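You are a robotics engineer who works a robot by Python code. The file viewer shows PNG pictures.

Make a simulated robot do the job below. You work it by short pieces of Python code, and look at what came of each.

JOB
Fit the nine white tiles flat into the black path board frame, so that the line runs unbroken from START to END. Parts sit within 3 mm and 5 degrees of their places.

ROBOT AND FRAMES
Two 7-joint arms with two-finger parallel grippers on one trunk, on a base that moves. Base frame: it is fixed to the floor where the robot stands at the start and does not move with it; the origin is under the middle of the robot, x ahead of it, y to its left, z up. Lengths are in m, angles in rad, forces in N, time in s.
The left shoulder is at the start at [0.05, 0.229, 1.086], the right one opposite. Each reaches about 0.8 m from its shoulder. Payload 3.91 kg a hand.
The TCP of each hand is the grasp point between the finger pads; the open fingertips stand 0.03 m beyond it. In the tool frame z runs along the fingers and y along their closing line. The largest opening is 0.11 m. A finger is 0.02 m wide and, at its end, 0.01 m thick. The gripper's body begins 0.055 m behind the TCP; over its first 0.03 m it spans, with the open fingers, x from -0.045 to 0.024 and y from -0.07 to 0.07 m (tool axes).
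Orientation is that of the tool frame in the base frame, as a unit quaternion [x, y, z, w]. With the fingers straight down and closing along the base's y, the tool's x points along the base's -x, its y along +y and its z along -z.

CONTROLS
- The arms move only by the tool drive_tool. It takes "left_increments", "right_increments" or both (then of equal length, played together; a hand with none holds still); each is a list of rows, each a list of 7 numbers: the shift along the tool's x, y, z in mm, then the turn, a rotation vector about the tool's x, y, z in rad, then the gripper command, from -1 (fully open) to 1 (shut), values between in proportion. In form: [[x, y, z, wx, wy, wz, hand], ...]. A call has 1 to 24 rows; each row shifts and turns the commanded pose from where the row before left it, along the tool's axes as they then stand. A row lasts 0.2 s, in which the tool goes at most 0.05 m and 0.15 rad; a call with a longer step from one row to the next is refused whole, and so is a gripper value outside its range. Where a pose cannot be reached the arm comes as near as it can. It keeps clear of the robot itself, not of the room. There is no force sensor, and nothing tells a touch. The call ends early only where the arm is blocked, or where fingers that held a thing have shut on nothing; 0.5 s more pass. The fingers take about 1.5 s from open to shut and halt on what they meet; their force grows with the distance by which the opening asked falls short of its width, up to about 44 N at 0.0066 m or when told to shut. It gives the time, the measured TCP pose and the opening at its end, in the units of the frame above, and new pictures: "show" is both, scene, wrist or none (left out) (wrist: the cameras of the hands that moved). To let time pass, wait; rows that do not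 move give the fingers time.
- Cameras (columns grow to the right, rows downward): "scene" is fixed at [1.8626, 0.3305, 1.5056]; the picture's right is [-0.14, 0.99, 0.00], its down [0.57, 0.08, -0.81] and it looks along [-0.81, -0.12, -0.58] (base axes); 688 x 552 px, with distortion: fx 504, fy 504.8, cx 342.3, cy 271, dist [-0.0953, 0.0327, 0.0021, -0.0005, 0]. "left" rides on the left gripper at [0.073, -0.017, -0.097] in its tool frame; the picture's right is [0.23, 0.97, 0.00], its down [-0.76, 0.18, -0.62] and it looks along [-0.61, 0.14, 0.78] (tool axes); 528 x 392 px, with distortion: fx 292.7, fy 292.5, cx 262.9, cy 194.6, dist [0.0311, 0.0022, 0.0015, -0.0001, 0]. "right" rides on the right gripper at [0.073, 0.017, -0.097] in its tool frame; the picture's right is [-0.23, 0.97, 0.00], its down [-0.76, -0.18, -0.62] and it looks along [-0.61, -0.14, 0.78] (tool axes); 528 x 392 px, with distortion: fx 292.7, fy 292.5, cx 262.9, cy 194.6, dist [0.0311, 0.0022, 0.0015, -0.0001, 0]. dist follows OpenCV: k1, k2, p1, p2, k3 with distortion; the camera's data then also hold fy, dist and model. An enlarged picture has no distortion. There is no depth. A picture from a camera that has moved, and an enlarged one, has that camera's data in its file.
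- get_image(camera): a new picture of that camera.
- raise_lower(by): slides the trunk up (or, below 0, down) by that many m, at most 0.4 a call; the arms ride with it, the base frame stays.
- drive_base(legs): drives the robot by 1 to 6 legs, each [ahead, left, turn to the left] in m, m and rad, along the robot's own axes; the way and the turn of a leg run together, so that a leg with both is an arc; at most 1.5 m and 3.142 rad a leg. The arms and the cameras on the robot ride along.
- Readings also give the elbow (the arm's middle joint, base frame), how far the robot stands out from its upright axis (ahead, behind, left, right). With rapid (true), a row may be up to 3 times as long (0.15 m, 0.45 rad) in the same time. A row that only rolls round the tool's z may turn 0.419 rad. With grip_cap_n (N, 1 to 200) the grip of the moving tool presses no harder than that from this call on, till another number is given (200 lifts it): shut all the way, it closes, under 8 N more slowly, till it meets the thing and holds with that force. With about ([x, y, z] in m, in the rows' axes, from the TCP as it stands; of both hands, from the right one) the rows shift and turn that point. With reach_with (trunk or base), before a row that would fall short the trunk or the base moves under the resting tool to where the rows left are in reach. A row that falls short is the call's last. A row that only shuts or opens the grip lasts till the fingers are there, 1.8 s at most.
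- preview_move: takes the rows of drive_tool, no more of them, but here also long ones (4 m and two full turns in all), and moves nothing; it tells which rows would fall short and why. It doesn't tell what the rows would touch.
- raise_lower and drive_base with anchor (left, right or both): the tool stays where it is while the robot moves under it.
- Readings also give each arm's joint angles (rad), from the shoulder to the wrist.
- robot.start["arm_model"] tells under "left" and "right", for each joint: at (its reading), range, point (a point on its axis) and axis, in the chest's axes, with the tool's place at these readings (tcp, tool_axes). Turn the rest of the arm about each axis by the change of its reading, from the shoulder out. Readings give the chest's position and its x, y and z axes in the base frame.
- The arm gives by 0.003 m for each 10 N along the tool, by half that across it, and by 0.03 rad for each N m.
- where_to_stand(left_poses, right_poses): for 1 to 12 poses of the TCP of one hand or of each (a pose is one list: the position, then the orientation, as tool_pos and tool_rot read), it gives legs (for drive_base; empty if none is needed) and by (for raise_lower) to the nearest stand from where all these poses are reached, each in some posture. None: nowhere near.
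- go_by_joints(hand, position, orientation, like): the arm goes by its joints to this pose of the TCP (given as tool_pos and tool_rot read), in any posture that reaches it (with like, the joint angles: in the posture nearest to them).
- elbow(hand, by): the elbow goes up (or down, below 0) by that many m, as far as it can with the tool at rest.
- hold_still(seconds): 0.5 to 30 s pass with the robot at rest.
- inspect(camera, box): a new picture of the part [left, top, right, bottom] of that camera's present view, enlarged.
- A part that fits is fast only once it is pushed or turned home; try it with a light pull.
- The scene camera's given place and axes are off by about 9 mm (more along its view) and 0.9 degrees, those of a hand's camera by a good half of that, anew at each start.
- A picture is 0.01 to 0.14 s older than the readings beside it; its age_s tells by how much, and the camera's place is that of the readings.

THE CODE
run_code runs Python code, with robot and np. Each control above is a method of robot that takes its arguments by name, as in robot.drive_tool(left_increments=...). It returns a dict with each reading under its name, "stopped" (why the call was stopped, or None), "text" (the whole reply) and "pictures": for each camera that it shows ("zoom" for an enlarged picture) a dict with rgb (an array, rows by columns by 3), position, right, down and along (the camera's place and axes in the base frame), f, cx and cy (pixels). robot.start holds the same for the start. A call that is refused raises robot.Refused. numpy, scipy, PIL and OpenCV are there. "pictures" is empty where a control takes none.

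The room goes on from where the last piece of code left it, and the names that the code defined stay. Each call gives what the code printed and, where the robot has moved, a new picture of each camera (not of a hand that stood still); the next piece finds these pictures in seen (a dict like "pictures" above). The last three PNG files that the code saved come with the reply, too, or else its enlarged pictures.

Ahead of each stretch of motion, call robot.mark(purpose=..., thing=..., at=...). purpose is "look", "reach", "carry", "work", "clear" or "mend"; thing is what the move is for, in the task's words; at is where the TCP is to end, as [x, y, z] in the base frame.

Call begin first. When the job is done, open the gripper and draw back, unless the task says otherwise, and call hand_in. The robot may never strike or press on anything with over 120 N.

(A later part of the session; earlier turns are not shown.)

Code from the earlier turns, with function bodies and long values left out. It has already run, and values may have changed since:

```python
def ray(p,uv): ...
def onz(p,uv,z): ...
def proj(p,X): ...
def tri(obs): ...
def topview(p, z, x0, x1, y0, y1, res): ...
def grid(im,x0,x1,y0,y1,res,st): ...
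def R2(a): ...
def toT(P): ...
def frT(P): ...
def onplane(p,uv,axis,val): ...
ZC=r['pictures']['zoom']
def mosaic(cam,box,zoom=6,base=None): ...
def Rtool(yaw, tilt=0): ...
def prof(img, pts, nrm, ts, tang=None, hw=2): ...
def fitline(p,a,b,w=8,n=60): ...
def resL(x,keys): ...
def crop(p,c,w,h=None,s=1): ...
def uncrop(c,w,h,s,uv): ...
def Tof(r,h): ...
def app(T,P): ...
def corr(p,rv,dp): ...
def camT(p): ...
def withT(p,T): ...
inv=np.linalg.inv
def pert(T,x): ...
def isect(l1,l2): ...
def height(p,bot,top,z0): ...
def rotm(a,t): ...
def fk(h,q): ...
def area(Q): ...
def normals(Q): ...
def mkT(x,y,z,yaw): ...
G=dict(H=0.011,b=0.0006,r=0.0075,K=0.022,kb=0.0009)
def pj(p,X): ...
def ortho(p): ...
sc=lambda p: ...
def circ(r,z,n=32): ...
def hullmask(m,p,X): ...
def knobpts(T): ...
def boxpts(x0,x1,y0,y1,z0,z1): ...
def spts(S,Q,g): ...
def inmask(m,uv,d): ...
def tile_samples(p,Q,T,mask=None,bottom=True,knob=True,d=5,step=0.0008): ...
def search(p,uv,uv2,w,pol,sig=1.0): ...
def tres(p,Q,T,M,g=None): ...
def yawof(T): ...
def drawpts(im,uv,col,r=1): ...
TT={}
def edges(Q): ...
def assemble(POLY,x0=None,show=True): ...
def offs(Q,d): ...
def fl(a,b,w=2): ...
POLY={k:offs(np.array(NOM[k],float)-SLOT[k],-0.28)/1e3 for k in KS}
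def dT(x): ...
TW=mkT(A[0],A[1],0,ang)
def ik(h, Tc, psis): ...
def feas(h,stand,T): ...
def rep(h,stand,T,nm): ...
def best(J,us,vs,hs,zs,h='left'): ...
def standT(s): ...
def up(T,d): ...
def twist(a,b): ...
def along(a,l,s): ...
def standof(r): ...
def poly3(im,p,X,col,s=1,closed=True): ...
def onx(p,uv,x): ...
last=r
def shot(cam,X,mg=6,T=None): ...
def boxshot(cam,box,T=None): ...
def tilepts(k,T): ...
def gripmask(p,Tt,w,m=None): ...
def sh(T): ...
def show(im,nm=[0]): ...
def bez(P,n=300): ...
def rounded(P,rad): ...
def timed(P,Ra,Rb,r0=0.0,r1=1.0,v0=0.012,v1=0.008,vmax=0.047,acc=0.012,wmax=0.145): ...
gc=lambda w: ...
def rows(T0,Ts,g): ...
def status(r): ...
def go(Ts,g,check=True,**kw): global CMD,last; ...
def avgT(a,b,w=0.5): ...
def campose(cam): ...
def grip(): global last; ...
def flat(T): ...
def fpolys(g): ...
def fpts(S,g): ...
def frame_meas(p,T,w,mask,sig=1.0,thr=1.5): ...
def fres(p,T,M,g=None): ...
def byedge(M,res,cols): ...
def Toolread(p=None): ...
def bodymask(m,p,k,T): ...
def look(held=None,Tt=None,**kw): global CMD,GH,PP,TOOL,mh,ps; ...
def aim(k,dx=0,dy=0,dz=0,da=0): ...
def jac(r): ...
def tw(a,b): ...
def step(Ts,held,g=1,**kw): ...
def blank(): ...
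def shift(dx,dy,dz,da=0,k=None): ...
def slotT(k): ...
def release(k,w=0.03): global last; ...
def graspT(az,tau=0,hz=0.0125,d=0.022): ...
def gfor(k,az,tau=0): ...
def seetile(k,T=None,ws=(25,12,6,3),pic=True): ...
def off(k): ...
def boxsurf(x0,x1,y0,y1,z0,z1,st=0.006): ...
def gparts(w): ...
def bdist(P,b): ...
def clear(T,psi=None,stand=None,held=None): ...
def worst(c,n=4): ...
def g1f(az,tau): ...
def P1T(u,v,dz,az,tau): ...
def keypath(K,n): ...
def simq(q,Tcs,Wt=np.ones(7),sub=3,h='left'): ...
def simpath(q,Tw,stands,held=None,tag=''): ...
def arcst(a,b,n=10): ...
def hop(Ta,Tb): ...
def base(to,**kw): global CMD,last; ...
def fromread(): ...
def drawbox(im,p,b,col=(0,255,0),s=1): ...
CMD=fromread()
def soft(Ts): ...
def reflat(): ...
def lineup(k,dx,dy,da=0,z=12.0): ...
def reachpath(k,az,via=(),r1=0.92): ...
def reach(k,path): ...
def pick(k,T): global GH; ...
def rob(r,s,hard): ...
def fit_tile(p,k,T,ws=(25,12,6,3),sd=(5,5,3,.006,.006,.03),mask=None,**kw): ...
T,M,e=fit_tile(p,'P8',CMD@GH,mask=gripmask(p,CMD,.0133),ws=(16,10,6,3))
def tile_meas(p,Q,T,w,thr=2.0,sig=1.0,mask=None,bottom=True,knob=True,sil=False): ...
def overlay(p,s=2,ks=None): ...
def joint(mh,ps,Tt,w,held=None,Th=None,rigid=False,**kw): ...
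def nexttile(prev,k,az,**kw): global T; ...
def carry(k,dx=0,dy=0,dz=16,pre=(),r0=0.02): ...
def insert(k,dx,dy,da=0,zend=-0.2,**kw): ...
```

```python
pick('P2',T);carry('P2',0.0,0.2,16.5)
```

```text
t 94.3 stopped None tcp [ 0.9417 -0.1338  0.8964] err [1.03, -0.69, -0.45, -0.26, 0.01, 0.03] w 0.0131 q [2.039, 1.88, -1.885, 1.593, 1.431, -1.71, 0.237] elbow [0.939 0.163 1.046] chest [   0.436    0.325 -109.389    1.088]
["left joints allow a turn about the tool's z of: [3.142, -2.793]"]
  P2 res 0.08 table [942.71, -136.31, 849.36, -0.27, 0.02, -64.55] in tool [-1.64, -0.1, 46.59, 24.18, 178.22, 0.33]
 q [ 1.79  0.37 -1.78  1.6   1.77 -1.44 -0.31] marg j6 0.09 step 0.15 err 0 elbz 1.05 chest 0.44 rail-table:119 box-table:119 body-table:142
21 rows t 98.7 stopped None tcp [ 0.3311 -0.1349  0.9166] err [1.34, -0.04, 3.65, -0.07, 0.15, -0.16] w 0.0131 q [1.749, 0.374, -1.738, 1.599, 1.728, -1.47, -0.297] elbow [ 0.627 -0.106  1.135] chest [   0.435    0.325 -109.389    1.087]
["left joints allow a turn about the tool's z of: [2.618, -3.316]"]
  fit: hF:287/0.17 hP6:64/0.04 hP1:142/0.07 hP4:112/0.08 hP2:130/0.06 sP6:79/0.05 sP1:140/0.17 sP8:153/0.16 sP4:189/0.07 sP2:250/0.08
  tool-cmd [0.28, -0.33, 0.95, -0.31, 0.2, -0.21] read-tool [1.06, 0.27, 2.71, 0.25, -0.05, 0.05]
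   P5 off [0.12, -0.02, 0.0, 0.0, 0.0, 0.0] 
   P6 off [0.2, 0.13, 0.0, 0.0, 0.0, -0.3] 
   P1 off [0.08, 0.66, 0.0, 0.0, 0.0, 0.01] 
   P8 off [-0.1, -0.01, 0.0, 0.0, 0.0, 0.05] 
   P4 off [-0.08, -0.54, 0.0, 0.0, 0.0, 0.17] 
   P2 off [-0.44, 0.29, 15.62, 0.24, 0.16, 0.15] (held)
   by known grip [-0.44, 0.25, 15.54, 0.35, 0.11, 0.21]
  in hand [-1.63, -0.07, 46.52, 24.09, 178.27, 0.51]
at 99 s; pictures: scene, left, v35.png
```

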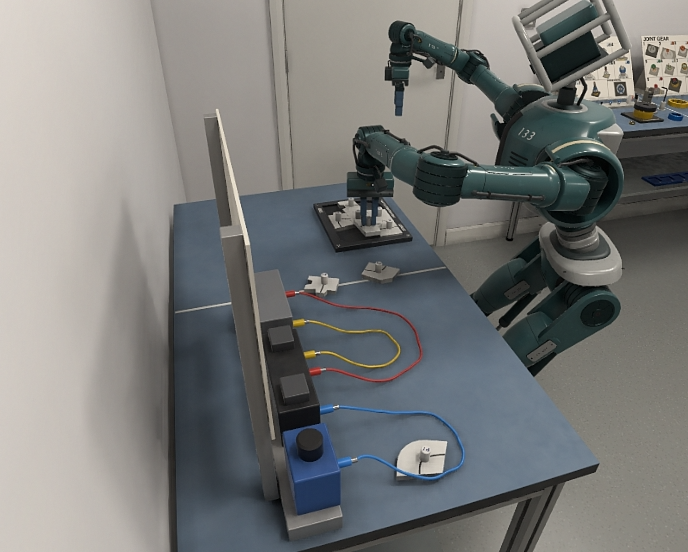

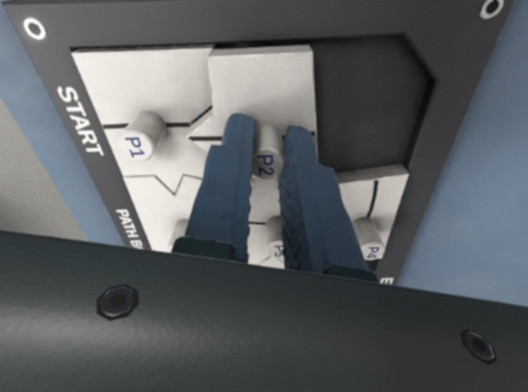

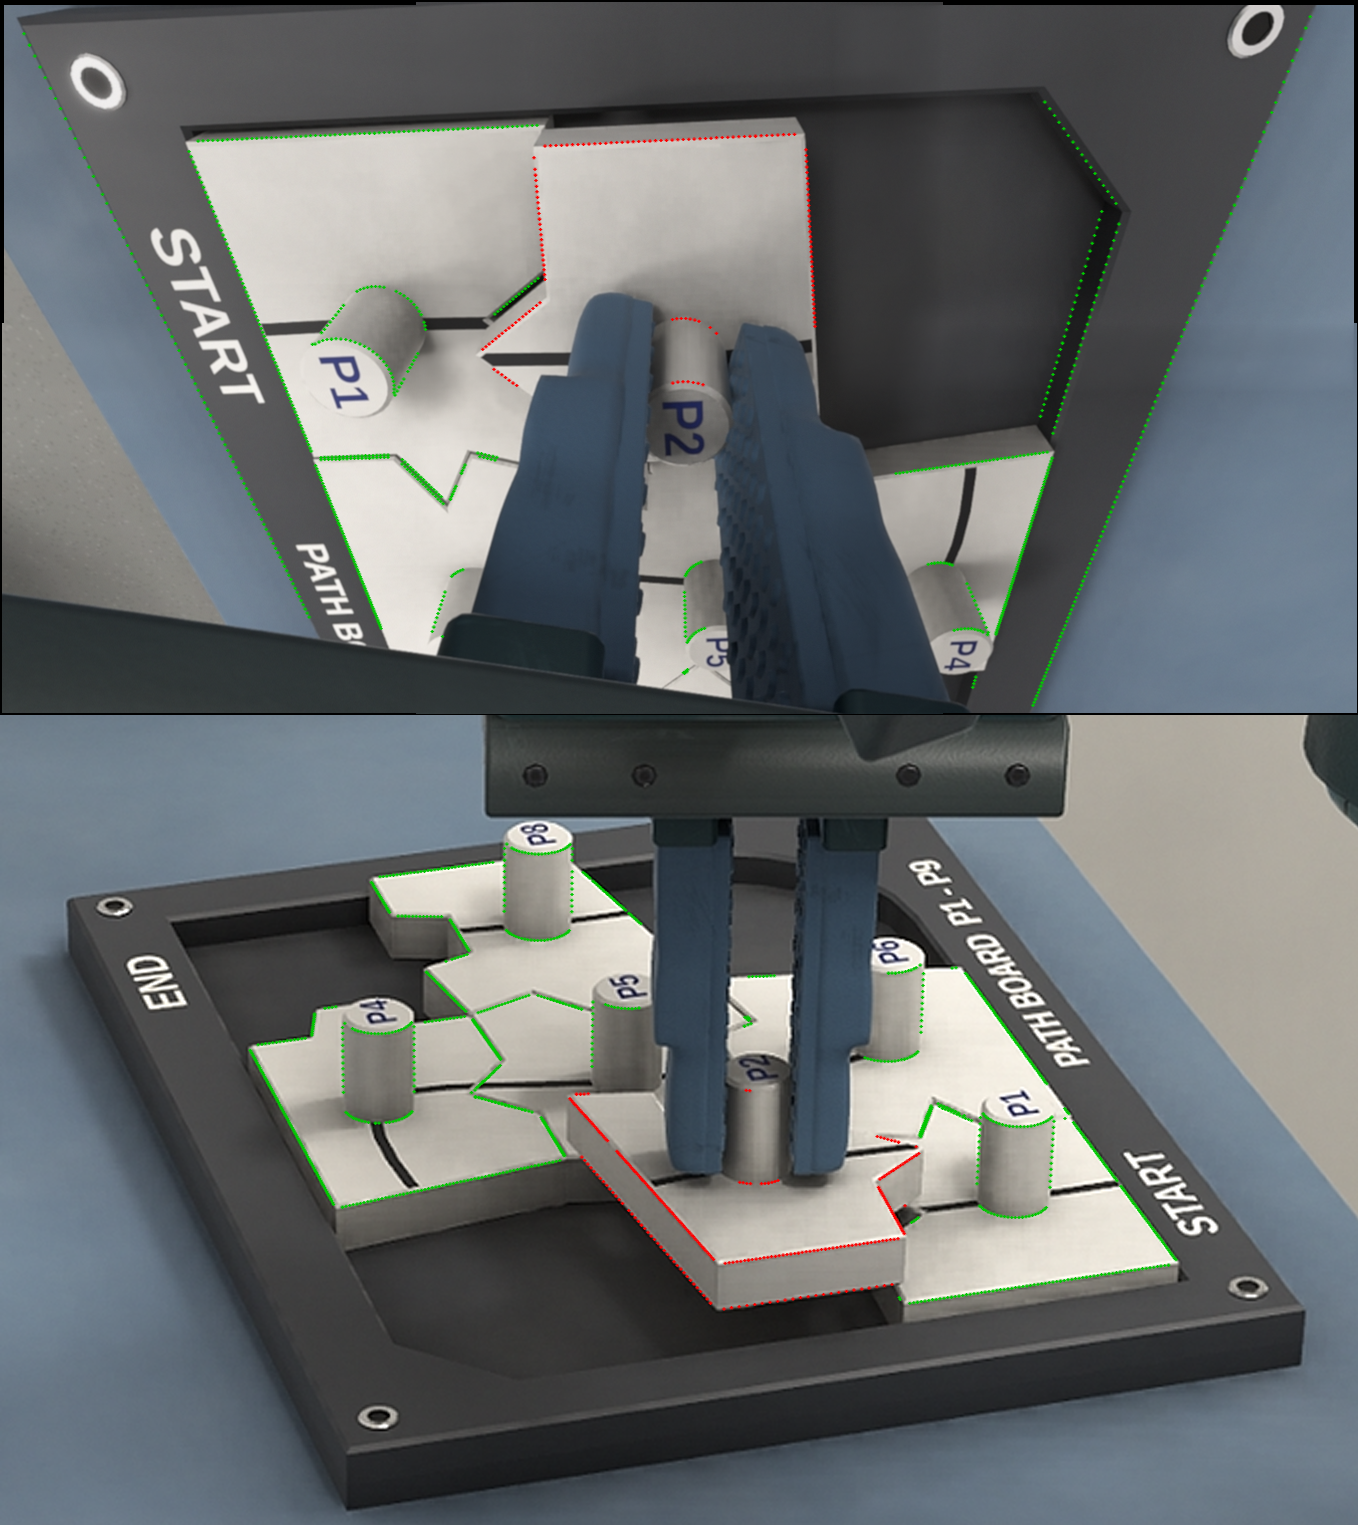

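```python
insert('P2',-0.05,0.25)
```

```text
6 rows t 100.3 stopped None tcp [ 0.3305 -0.1342  0.9039] err [0.73, -0.28, -0.42, 0.11, 0.17, 0.36] w 0.0131 q [1.721, 0.37, -1.749, 1.599, 1.703, -1.449, -0.3] elbow [ 0.628 -0.106  1.127] chest [   0.435    0.325 -109.389    1.087]
["left joints allow a turn about the tool's z of: [2.618, -3.316]"]
  fit: hF:245/0.16 hP6:42/0.04 hP1:142/0.08 hP4:114/0.07 hP2:81/0.04 sP6:79/0.06 sP1:141/0.17 sP8:121/0.19 sP4:190/0.09 sP2:131/0.08
  tool-cmd [-0.83, 0.05, -1.29, 0.04, 0.07, 0.37] read-tool [1.56, -0.34, 0.88, 0.08, 0.1, -0.01]
   P5 off [0.4, -0.15, 0.0, 0.0, 0.0, -0.17] 
   P6 off [0.21, 0.12, 0.0, 0.0, 0.0, -0.32] 
   P1 off [0.17, 0.53, 0.0, 0.0, 0.0, -0.22] 
   P8 off [-0.05, -0.08, 0.0, 0.0, 0.0, 0.12] 
   P4 off [0.01, -0.54, 0.0, 0.0, 0.0, 0.12] 
   P2 off [0.74, 0.05, 1.08, 0.32, 0.12, -0.37] (held)
   by known grip [0.71, 0.03, 1.09, 0.23, 0.24, -0.37]
  in hand [-1.63, -0.07, 46.52, 24.09, 178.27, 0.51]
  dq read [-28.  -4. -11.   0. -25.  21.  -3.] act [-26.8  -5.8 -10.6  -3.3 -24.3  19.   -4.9] err [ 1.8 -3.3  1.6 -3.2  2.5 -3.6 -6.4] wrist err [ 1.08 -0.13  1.29]
at 100 s; pictures: scene, left, v36.png
```

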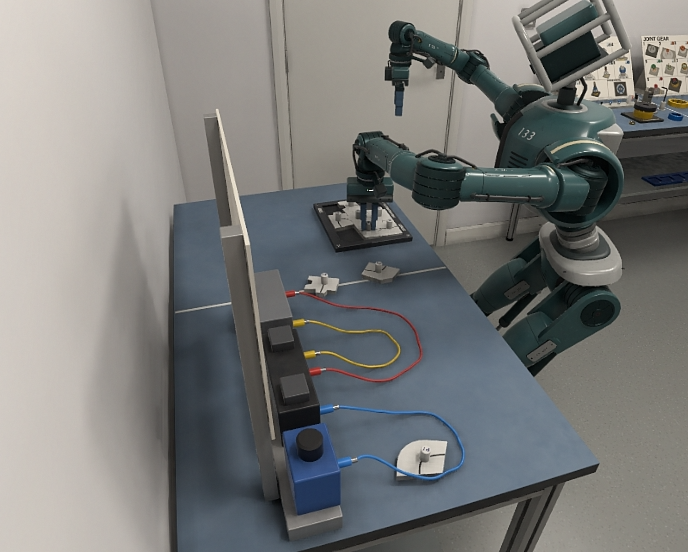

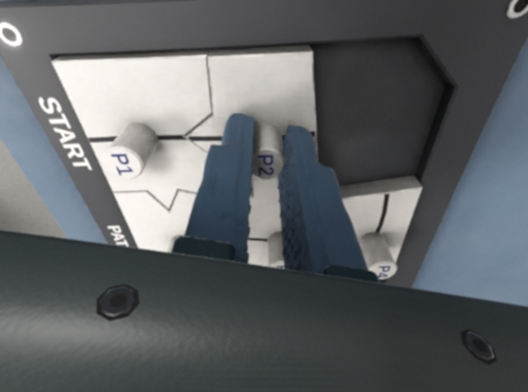

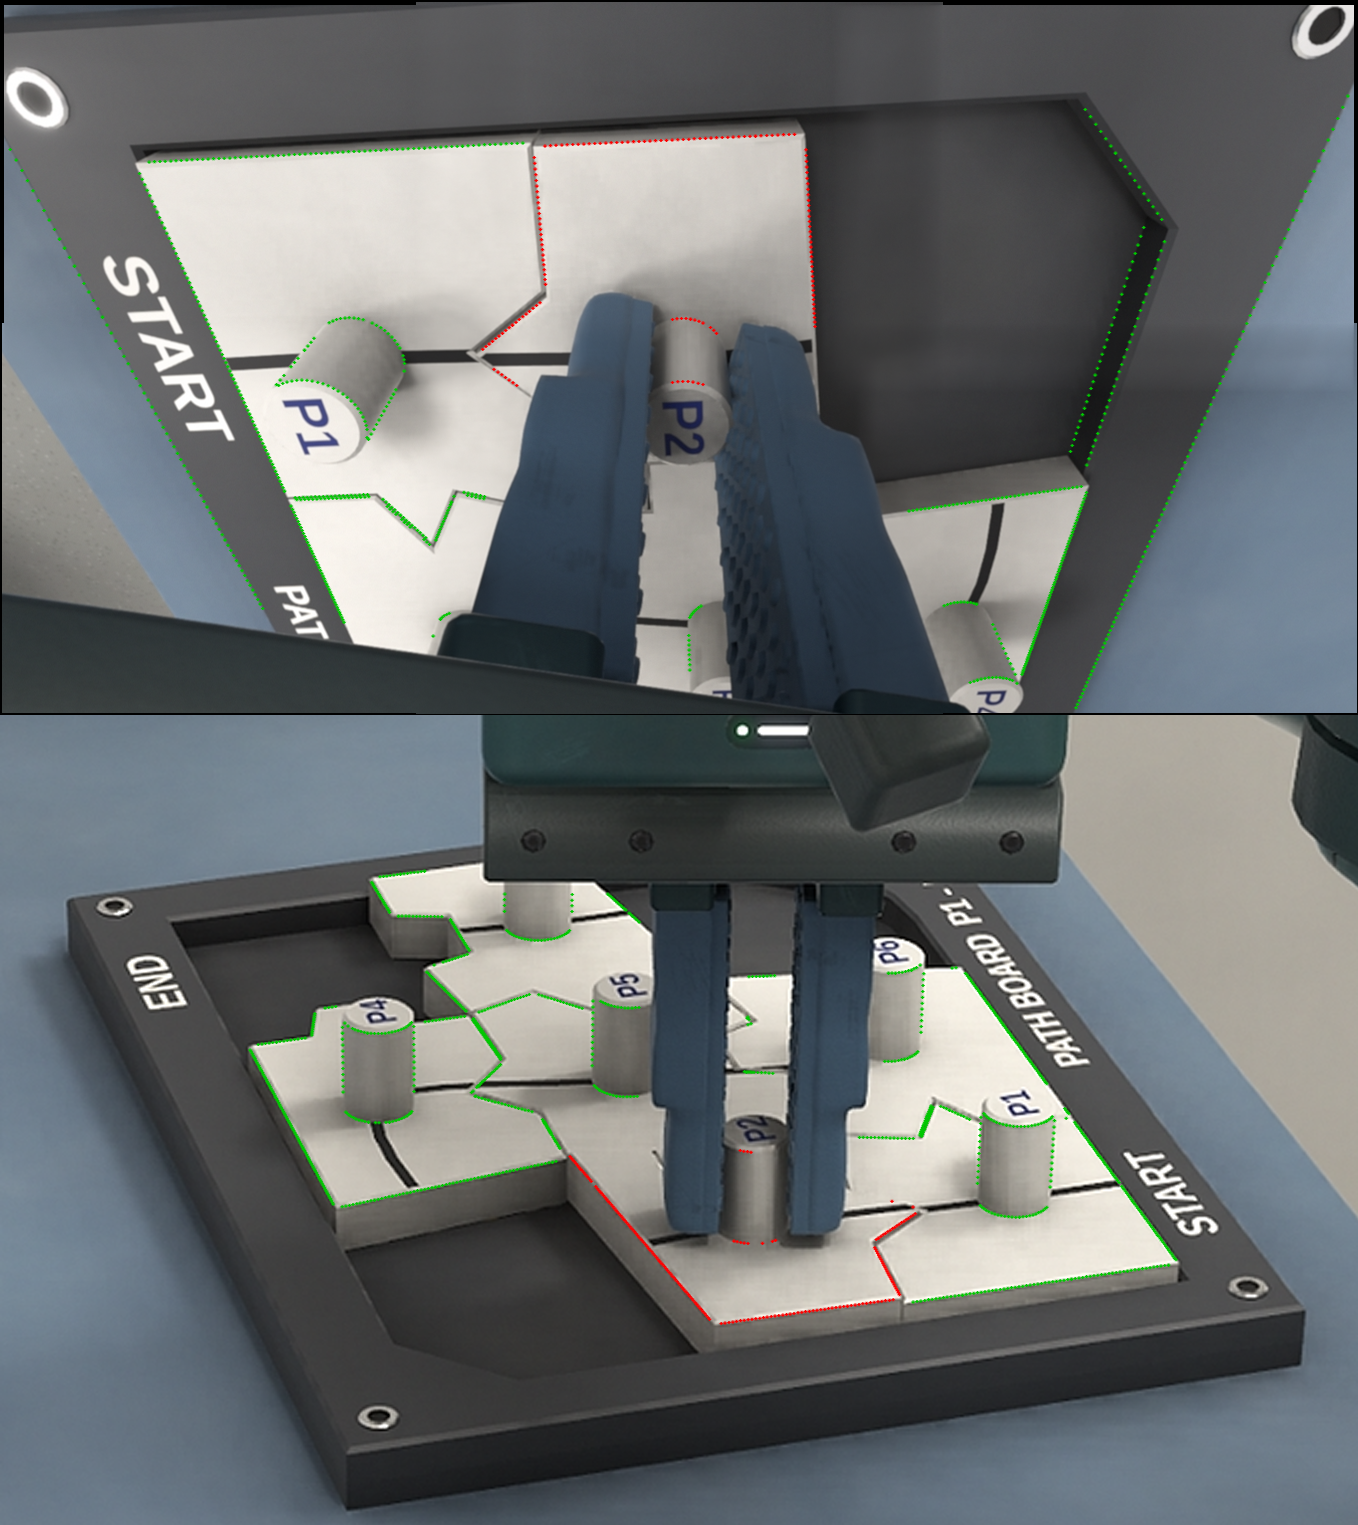

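```python
reflat();step([shift(-0.5,0.1,-1.5)],'P2',rigid=True,pic=False);blank()
```

```text
1 rows t 100.7 stopped None tcp [ 0.3294 -0.1345  0.9025] err [0.07, 0.27, 0.77, 0.21, -0.12, 0.11] w 0.0131 q [1.719, 0.37, -1.749, 1.599, 1.702, -1.447, -0.3] elbow [ 0.625 -0.102  1.129] chest [   0.436    0.325 -109.389    1.087]
["left joints allow a turn about the tool's z of: [2.618, -3.316]"]
  fit: hF:242/0.15 hP6:41/0.05 hP1:142/0.07 hP4:114/0.09 hP2:81/0.05 sP6:79/0.06 sP1:141/0.16 sP8:121/0.19 sP4:190/0.08 sP2:126/0.07
  tool-cmd [-0.47, -0.01, -0.52, 0.01, -0.06, -0.0] read-tool [0.54, 0.28, 1.29, 0.2, -0.06, 0.11]
   P5 off [0.45, -0.19, 0.0, 0.0, 0.0, -0.35] 
   P6 off [0.2, 0.13, 0.0, 0.0, 0.0, -0.32] 
   P1 off [0.17, 0.52, 0.0, 0.0, 0.0, -0.22] 
   P8 off [-0.03, -0.08, 0.0, 0.0, 0.0, 0.11] 
   P4 off [0.01, -0.55, 0.0, 0.0, 0.0, 0.15] 
   P2 off [0.7, -0.01, 0.1, 0.29, 0.15, -0.36] (held)
   by known grip [0.71, -0.03, 0.1, 0.2, 0.18, -0.37]
  in hand [-1.63, -0.07, 46.52, 24.09, 178.27, 0.51]
  dq read [-2.  0.  0.  0. -1.  2.  0.] act [-2.   0.7 -0.4  0.7 -1.6  2.1  0.2] err [ 0.4 -0.7  1.  -0.7  1.  -0.2  0.1] wrist err [ 0.26 -0.06  0.52]
at 101 s; pictures: scene, v37.png
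```

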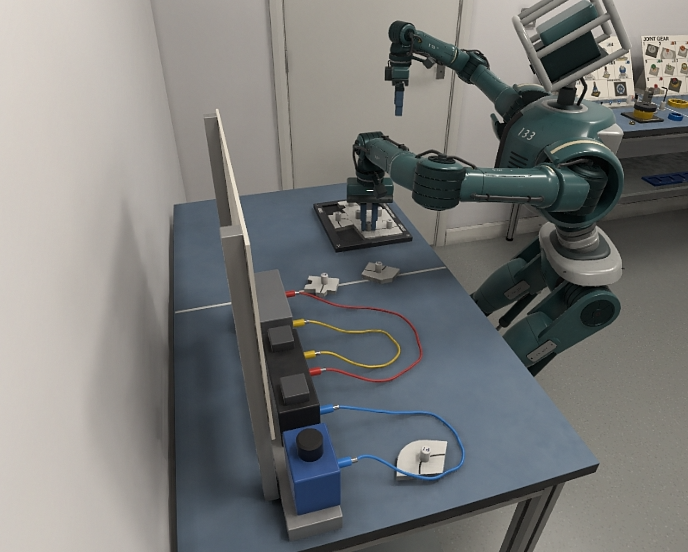

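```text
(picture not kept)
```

```python
for z in(0.86,0.89,0.92):print(z,toT(onz(sc(ZC),np.array([(190,665),(360,620),(580,717),(830,797),(1050,705)])/2,z))[:,:2].round(3).tolist())
print(toT(app(TT['P7'],np.c_[POLY['P7'],np.zeros(10)]))[:,:2].round(3).tolist())
nexttile('P2','P7',40)
mh=withT(mosaic('left',[0,0,528,275],2.0),campose('left'));show(mh['rgb'])
```

```text
0.86 [[0.951, -0.372], [0.951, -0.336], [0.983, -0.302], [1.011, -0.263], [1.005, -0.214]]
0.89 [[0.971, -0.377], [0.97, -0.344], [1.001, -0.311], [1.028, -0.273], [1.022, -0.226]]
0.92 [[0.991, -0.383], [0.99, -0.351], [1.019, -0.32], [1.045, -0.284], [1.039, -0.239]]
[[0.949, -0.241], [0.946, -0.252], [0.946, -0.264], [0.95, -0.275], [0.956, -0.285], [0.964, -0.294], [0.974, -0.299], [0.995, -0.308], [1.009, -0.241], [0.961, -0.212]]
 q [ 1.76  1.39 -1.84  0.84  1.65 -1.53 -1.09] marg j6 0.27 step 0.22 err 0 elbz 1.10 chest 0.45 body-boxes:75 rail-boxes:79 box-boxes:95
 q [ 1.69 -0.07 -1.73  1.19  1.74 -1.46 -0.48] marg j6 0.28 step 0.21 err 0 elbz 1.10 chest 0.40 body-boxes:75 rail-boxes:79 box-boxes:95
t 101.5 stopped None tcp [ 0.3297 -0.1345  0.9011] err [0.74, 0.2, 2.69, 0.2, -0.06, 0.11] w 0.0303 q [1.717, 0.37, -1.751, 1.599, 1.7, -1.445, -0.3] elbow [ 0.628 -0.106  1.127] chest [   0.435    0.325 -109.389    1.087]
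["left joints allow a turn about the tool's z of: [2.618, -3.316]"]
19 rows t 105.6 stopped None tcp [ 0.9796 -0.2568  0.8913] err [0.8, 0.0, 4.65, 0.39, 0.24, 0.12] w 0.033 q [1.73, 1.386, -1.819, 0.833, 1.653, -1.531, -1.094] elbow [0.891 0.032 1.093] chest [   0.434    0.324 -109.389    1.088]
["left joints allow a turn about the tool's z of: [1.92, -4.014]"]
  P7 res 0.12 table [980.14, -262.45, 853.69, -0.14, -0.02, -111.65] in tool [-2.39, 4.71, 42.26, 44.05, 174.4, 0.05]
at 106 s; pictures: scene, left, v38.png, v39.png
```

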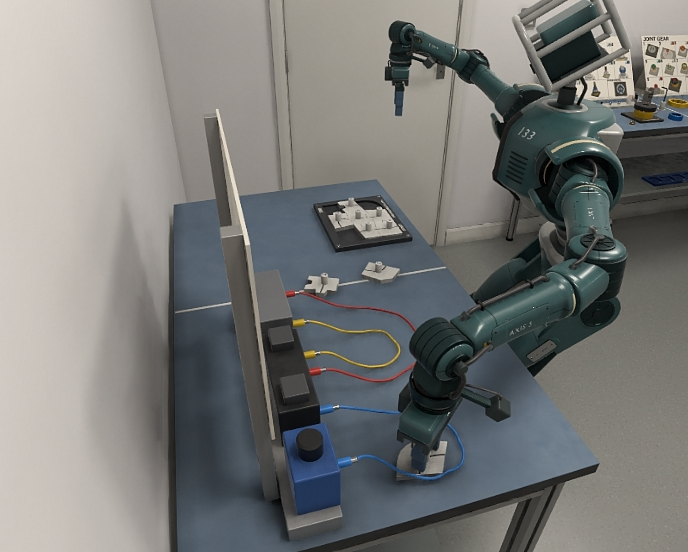

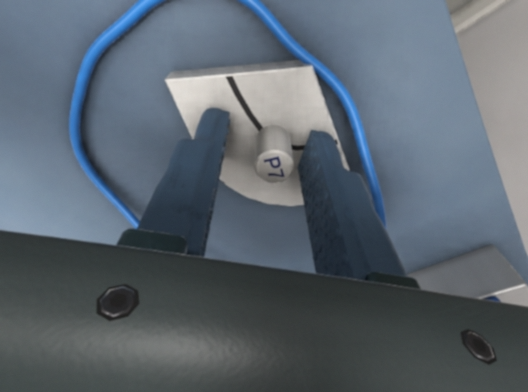

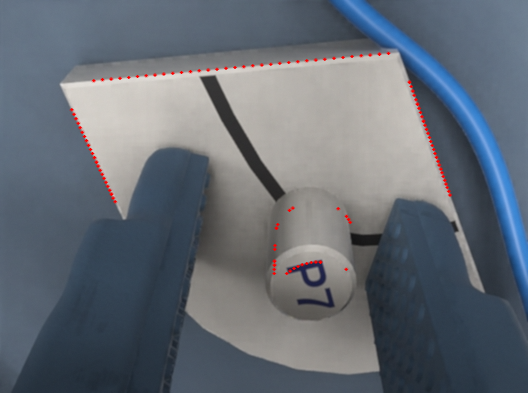

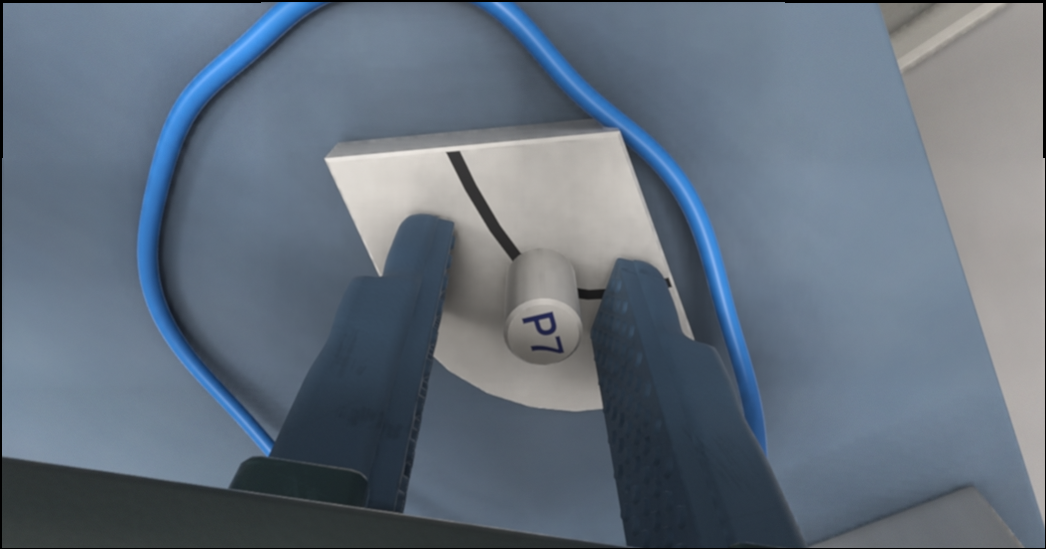

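```python
def seetile(k,T=None,ws=None,pic=True):
    T0=TT[k] if T is None else T
    p=shot('left',tilepts(k,T0),14);m=gripmask(p,CMD,last['left_grip_width']);best=None
    for d in [(0,0,0)]+[(a,b,0) for a in(-2.5,2.5) for b in(-2.5,2.5)]+[(0,0,2),(0,0,-2)]:
        for w in((25,12,6,3),(12,6,3)):
            try:T,M,e=fit_tile(p,k,T0@mkT(*(np.array(d)/1e3),0),mask=m,ws=w)
            except Exception:continue
            n=(abs(tres(p,POLY[k],T,M))<0.7).sum()
            if best is None or n>best[0]:best=(n,T,M,e)
    n,T,M,e=best;print(' ',k,'inliers',n,'res',round(e,2),'table',sh(inv(TW)@T),'in tool',sh(inv(CMD)@T))
    if pic:im=p['rgb'].copy();drawpts(im,pj(p,app(T,spts(M[0],POLY[k],G))),(255,0,0));show(im)
    return T
T=seetile('P7')
```

```text
P7 inliers 248 res 0.11 table [980.73, -259.84, 852.76, -0.44, -0.28, -111.66] in tool [-0.27, 3.09, 43.19, 43.96, 174.1, -0.15]
at 106 s; pictures: v40.png
```

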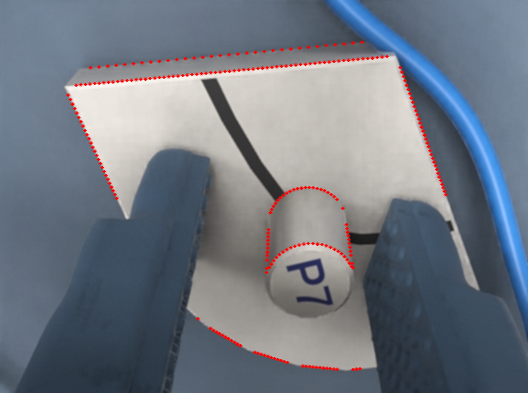

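```python
pick('P7',T)
carry('P7',0.2,-0.1,16.5,pre=[CMD[:3,3]+TW[:3,:3]@np.array([-0.01,0.004,0.01])],r0=0.08)
```

```text
t 106.4 stopped None tcp [ 0.9796 -0.2569  0.8913] err [0.76, 0.14, 4.65, 0.29, 0.18, 0.06] w 0.0131 q [1.73, 1.389, -1.817, 0.838, 1.651, -1.527, -1.091] elbow [0.897 0.031 1.094] chest [   0.434    0.324 -109.389    1.088]
["left joints allow a turn about the tool's z of: [1.92, -4.014]"]
  P7 inliers 223 res 0.08 table [978.74, -257.59, 852.93, -0.47, -0.19, -112.89] in tool [-0.34, 0.09, 43.02, 42.08, 174.57, -0.03]
 q [ 1.7  -0.07 -1.69  1.19  1.74 -1.5  -0.45] marg j6 0.26 step 0.21 err 0 elbz 1.10 chest 0.40 body-boxes:79 rail-boxes:83 tile-boxes:91
24 rows t 111.4 stopped None tcp [ 0.1961 -0.0889  0.9134] err [2.18, 0.02, 3.29, 0.35, -0.09, -0.35] w 0.0131 q [1.702, -0.075, -1.705, 1.18, 1.752, -1.497, -0.463] elbow [ 0.495 -0.068  1.126] chest [   0.434    0.324 -109.389    1.088]
["left joints allow a turn about the tool's z of: [2.443, -3.491]"]
  fit: hF:193/0.16 hP6:25/0.14 hP8:142/0.12 hP4:39/0.14 hP7:211/0.16 sP6:68/0.11 sP1:142/0.07 sP8:125/0.10 sP4:187/0.08 sP2:127/0.06 sP7:260/0.11
  tool-cmd [1.18, 0.55, 1.39, 0.03, -0.08, -0.53] read-tool [1.0, -0.52, 1.9, 0.33, -0.01, 0.18]
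   P5 off [0.31, -0.07, 0.0, 0.0, 0.0, -0.19] 
   P6 off [0.03, 0.16, 0.0, 0.0, 0.0, -0.13] 
   P1 off [0.24, 0.4, 0.0, 0.0, 0.0, -0.19] 
   P8 off [0.12, 0.14, 0.0, 0.0, 0.0, 0.29] 
   P4 off [0.1, -0.6, 0.0, 0.0, 0.0, 0.21] 
   P2 off [0.74, -0.11, 0.0, 0.0, 0.0, -0.31] 
   P7 off [-0.65, 0.82, 15.2, -0.14, 0.32, 0.38] (held)
   by known grip [-0.57, 0.89, 15.12, -0.05, -0.06, 0.53]
  in hand [-0.3, -0.0, 42.94, 41.94, 174.96, 0.24]
at 111 s; pictures: scene, left, v41.png
```

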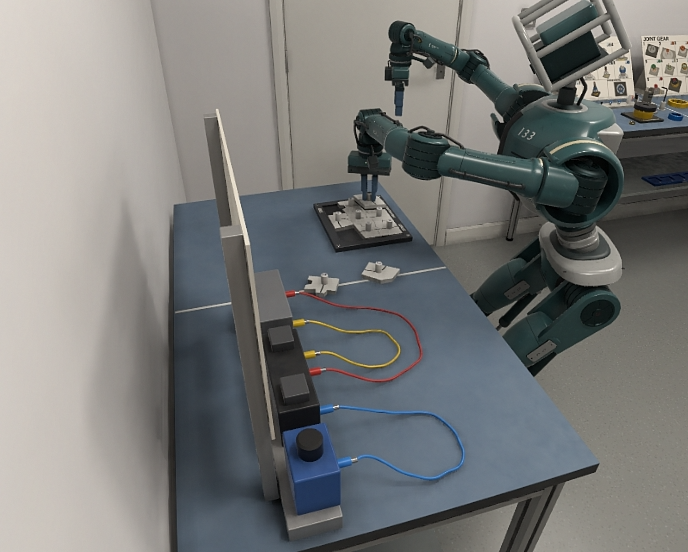

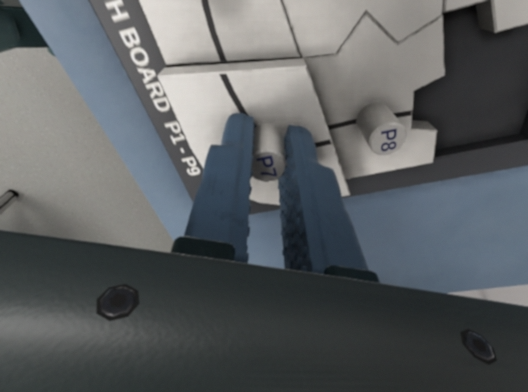

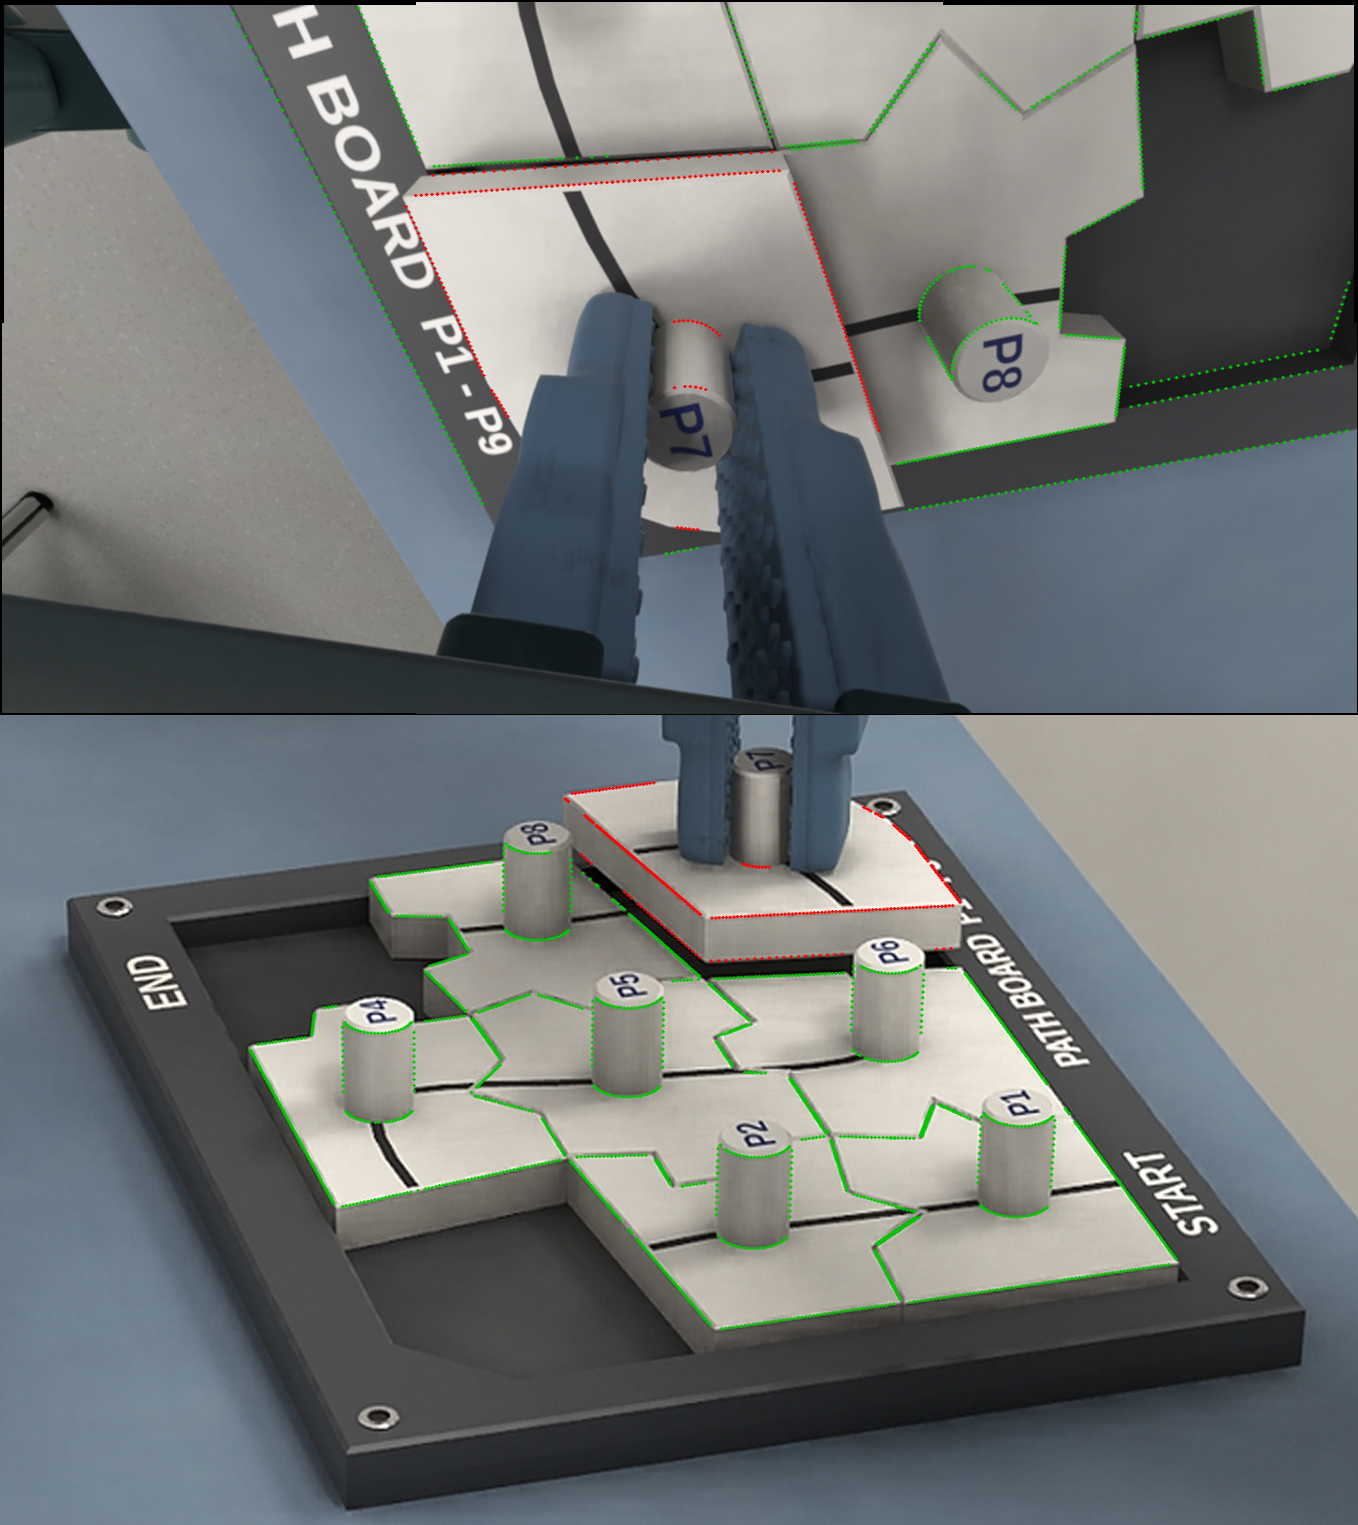

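```python
def finish(k,dx,dy):
    o=off(k);reflat();step([shift(0.55*(dx-o[0]),0.55*(dy-o[1]),(11.7-o[2])*f,-0.3*o[5]) for f in(0.75,1)],k,rigid=True,pic=False)
    o=off(k)
    if abs(o[:2]).max()<1.3 and abs(o[3:]).max()<0.7: insert(k,dx,dy,zend=-0.5)
    else: blank()
finish('P7',0.1,0.05)
```

```text
2 rows t 112.1 stopped None tcp [ 0.1943 -0.0873  0.9106] err [-0.77, -0.91, 1.19, 0.44, -0.12, 0.53] w 0.0131 q [1.696, -0.077, -1.707, 1.182, 1.747, -1.494, -0.466] elbow [ 0.49  -0.073  1.123] chest [   0.434    0.324 -109.389    1.088]
["left joints allow a turn about the tool's z of: [2.443, -3.491]"]
  fit: hF:178/0.16 hP6:25/0.09 hP8:144/0.11 hP4:33/0.15 hP7:185/0.12 sP6:68/0.07 sP1:142/0.07 sP8:125/0.10 sP4:188/0.07 sP2:127/0.06 sP7:215/0.13
  tool-cmd [-0.36, -0.78, -0.42, -0.01, 0.03, 0.37] read-tool [-0.41, -0.13, 1.6, 0.45, -0.15, 0.16]
   P5 off [0.23, -0.04, 0.0, 0.0, 0.0, -0.02] 
   P6 off [0.3, 0.15, 0.0, 0.0, 0.0, -0.13] 
   P1 off [0.24, 0.4, 0.0, 0.0, 0.0, -0.19] 
   P8 off [0.12, 0.16, 0.0, 0.0, 0.0, 0.32] 
   P4 off [0.07, -0.59, 0.0, 0.0, 0.0, 0.23] 
   P2 off [0.74, -0.1, 0.0, 0.0, 0.0, -0.31] 
   P7 off [-0.27, -0.4, 12.19, -0.2, 0.33, -0.1] (held)
   by known grip [-0.27, -0.44, 12.12, -0.12, 0.34, -0.1]
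  in hand [-0.3, -0.0, 42.94, 41.94, 174.96, 0.24]
  dq read [-6. -2. -2.  2. -5.  3. -3.] act [-5.7 -1.5 -1.7  2.9 -5.4  3.7 -3.8] err [ 1.   0.   0.6  3.1 -0.  -0.7 -3.3] wrist err [ 0.03 -0.94  0.42]
5 rows t 113.6 stopped None tcp [ 0.1946 -0.0887  0.8978] err [0.56, 0.32, 1.79, 0.1, -0.26, 0.37] w 0.0131 q [1.679, -0.079, -1.728, 1.183, 1.737, -1.464, -0.464] elbow [ 0.493 -0.071  1.12 ] chest [   0.436    0.324 -109.389    1.089]
["left joints allow a turn about the tool's z of: [2.443, -3.491]"]
  fit: hF:165/0.15 hP6:26/0.16 hP8:145/0.12 hP4:27/0.14 hP7:48/0.08 sP6:64/0.10 sP1:143/0.07 sP8:122/0.07 sP4:186/0.07 sP2:127/0.05 sP7:78/0.08
  tool-cmd [-0.19, -0.23, -0.5, -0.22, -0.14, 0.05] read-tool [0.75, 0.53, 2.29, 0.32, -0.12, 0.32]
   P5 off [0.19, 0.07, 0.0, 0.0, 0.0, 0.11] 
   P6 off [0.7, 0.16, 0.0, 0.0, 0.0, -0.08] 
   P1 off [0.24, 0.4, 0.0, 0.0, 0.0, -0.19] 
   P8 off [0.1, 0.16, 0.0, 0.0, 0.0, 0.25] 
   P4 off [0.09, -0.6, 0.0, 0.0, 0.0, 0.18] 
   P2 off [0.74, -0.1, 0.0, 0.0, 0.0, -0.31] 
   P7 off [0.24, -0.03, 0.24, -0.11, 0.35, -0.26] (held)
   by known grip [0.34, -0.13, -0.0, 0.01, 0.11, -0.05]
  in hand [-0.3, -0.0, 42.94, 41.94, 174.96, 0.24]
  dq read [-17.  -2. -21.   1. -10.  30.   2.] act [-14.8  -1.  -20.1   2.5  -8.8  27.6   3. ] err [ 1.3  2.7  0.6  6.3 -2.1  3.7  2.9] wrist err [-0.68 -0.73  0.5 ]
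at 114 s; pictures: scene, left, v42.png
```

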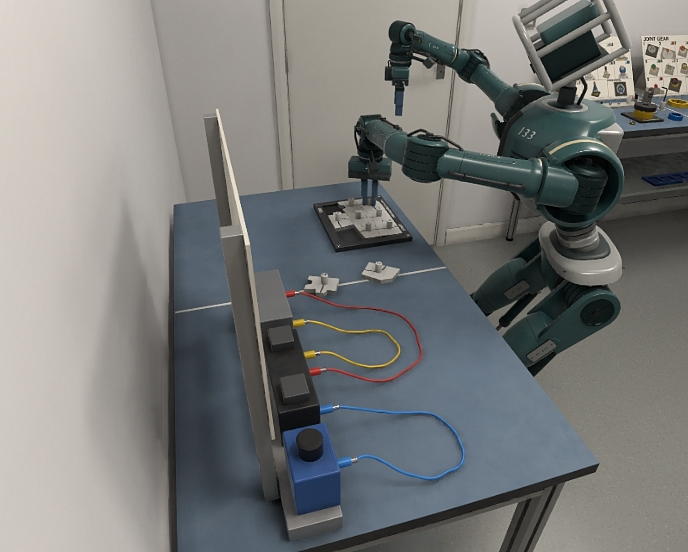

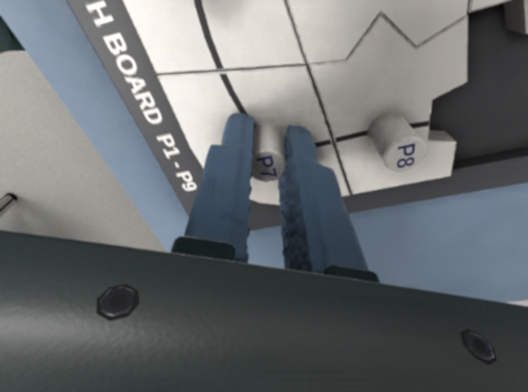

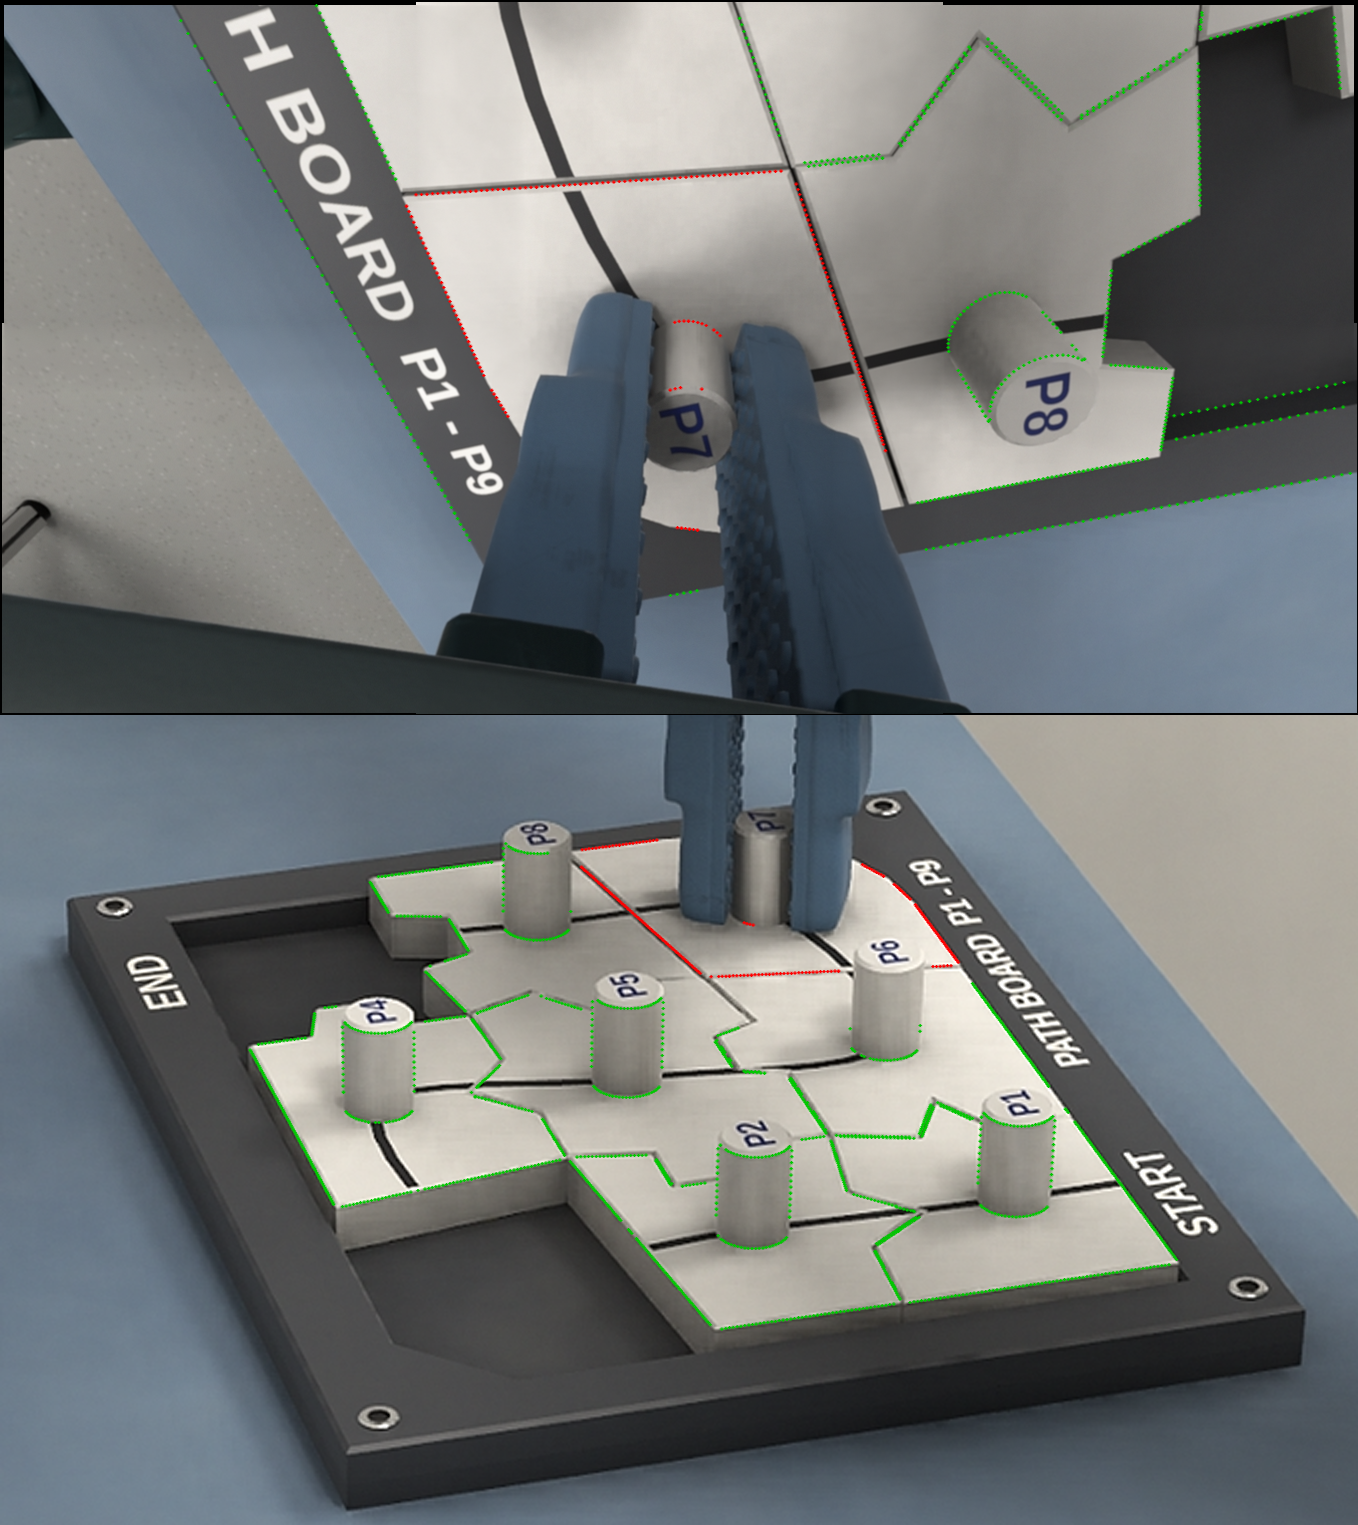

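```python
g=gfor('P9',-25)
pv=robot.preview_move(left_increments=rows(CMD,[up(CMD,.06),up(TT['P9']@g,.06),up(slotT('P9')@g,.062),slotT('P9')@mkT(.003,.003,0,0)@g],0.4));print(pv['text'])
assert 'every row' in pv['text']
nexttile('P7','P9',-25)
```

```text
every row is in reach
 q [ 1.68  0.72 -1.76  1.3   1.68 -1.48 -1.1 ] marg j2 0.33 step 0.12 err 0 elbz 1.11 chest 0.40 cam-boxes:58 rail-shaft:64 body-shaft:65
 q [ 1.65 -0.27 -1.81  0.52  1.83 -1.51  1.11] marg j2 0.13 step 0.19 err 0 elbz 1.11 chest 0.37 cam-boxes:59 rail-shaft:67 body-boxes:67
t 114.1 stopped None tcp [ 0.1947 -0.0883  0.8975] err [0.63, 0.14, 2.59, 0.32, -0.12, 0.21] w 0.0301 q [1.679, -0.077, -1.73, 1.187, 1.737, -1.463, -0.461] elbow [ 0.493 -0.071  1.12 ] chest [   0.436    0.324 -109.389    1.089]
["left joints allow a turn about the tool's z of: [2.443, -3.491]"]
13 rows t 117.3 stopped None tcp [ 0.5105 -0.2927  0.8944] err [0.12, -1.01, 1.55, 0.46, 0.11, 0.28] w 0.0303 q [1.679, 0.71, -1.763, 1.281, 1.686, -1.487, -1.115] elbow [ 0.732 -0.093  1.11 ] chest [   0.435    0.326 -109.389    1.087]
["left joints allow a turn about the tool's z of: [1.745, -4.189]"]
  P9 inliers 229 res 0.12 table [510.5, -293.72, 850.14, 0.1, 0.25, 65.29] in tool [0.57, -0.05, 45.81, -126.93, 127.57, -0.4]
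at 117 s; pictures: scene, left, v43.png
```

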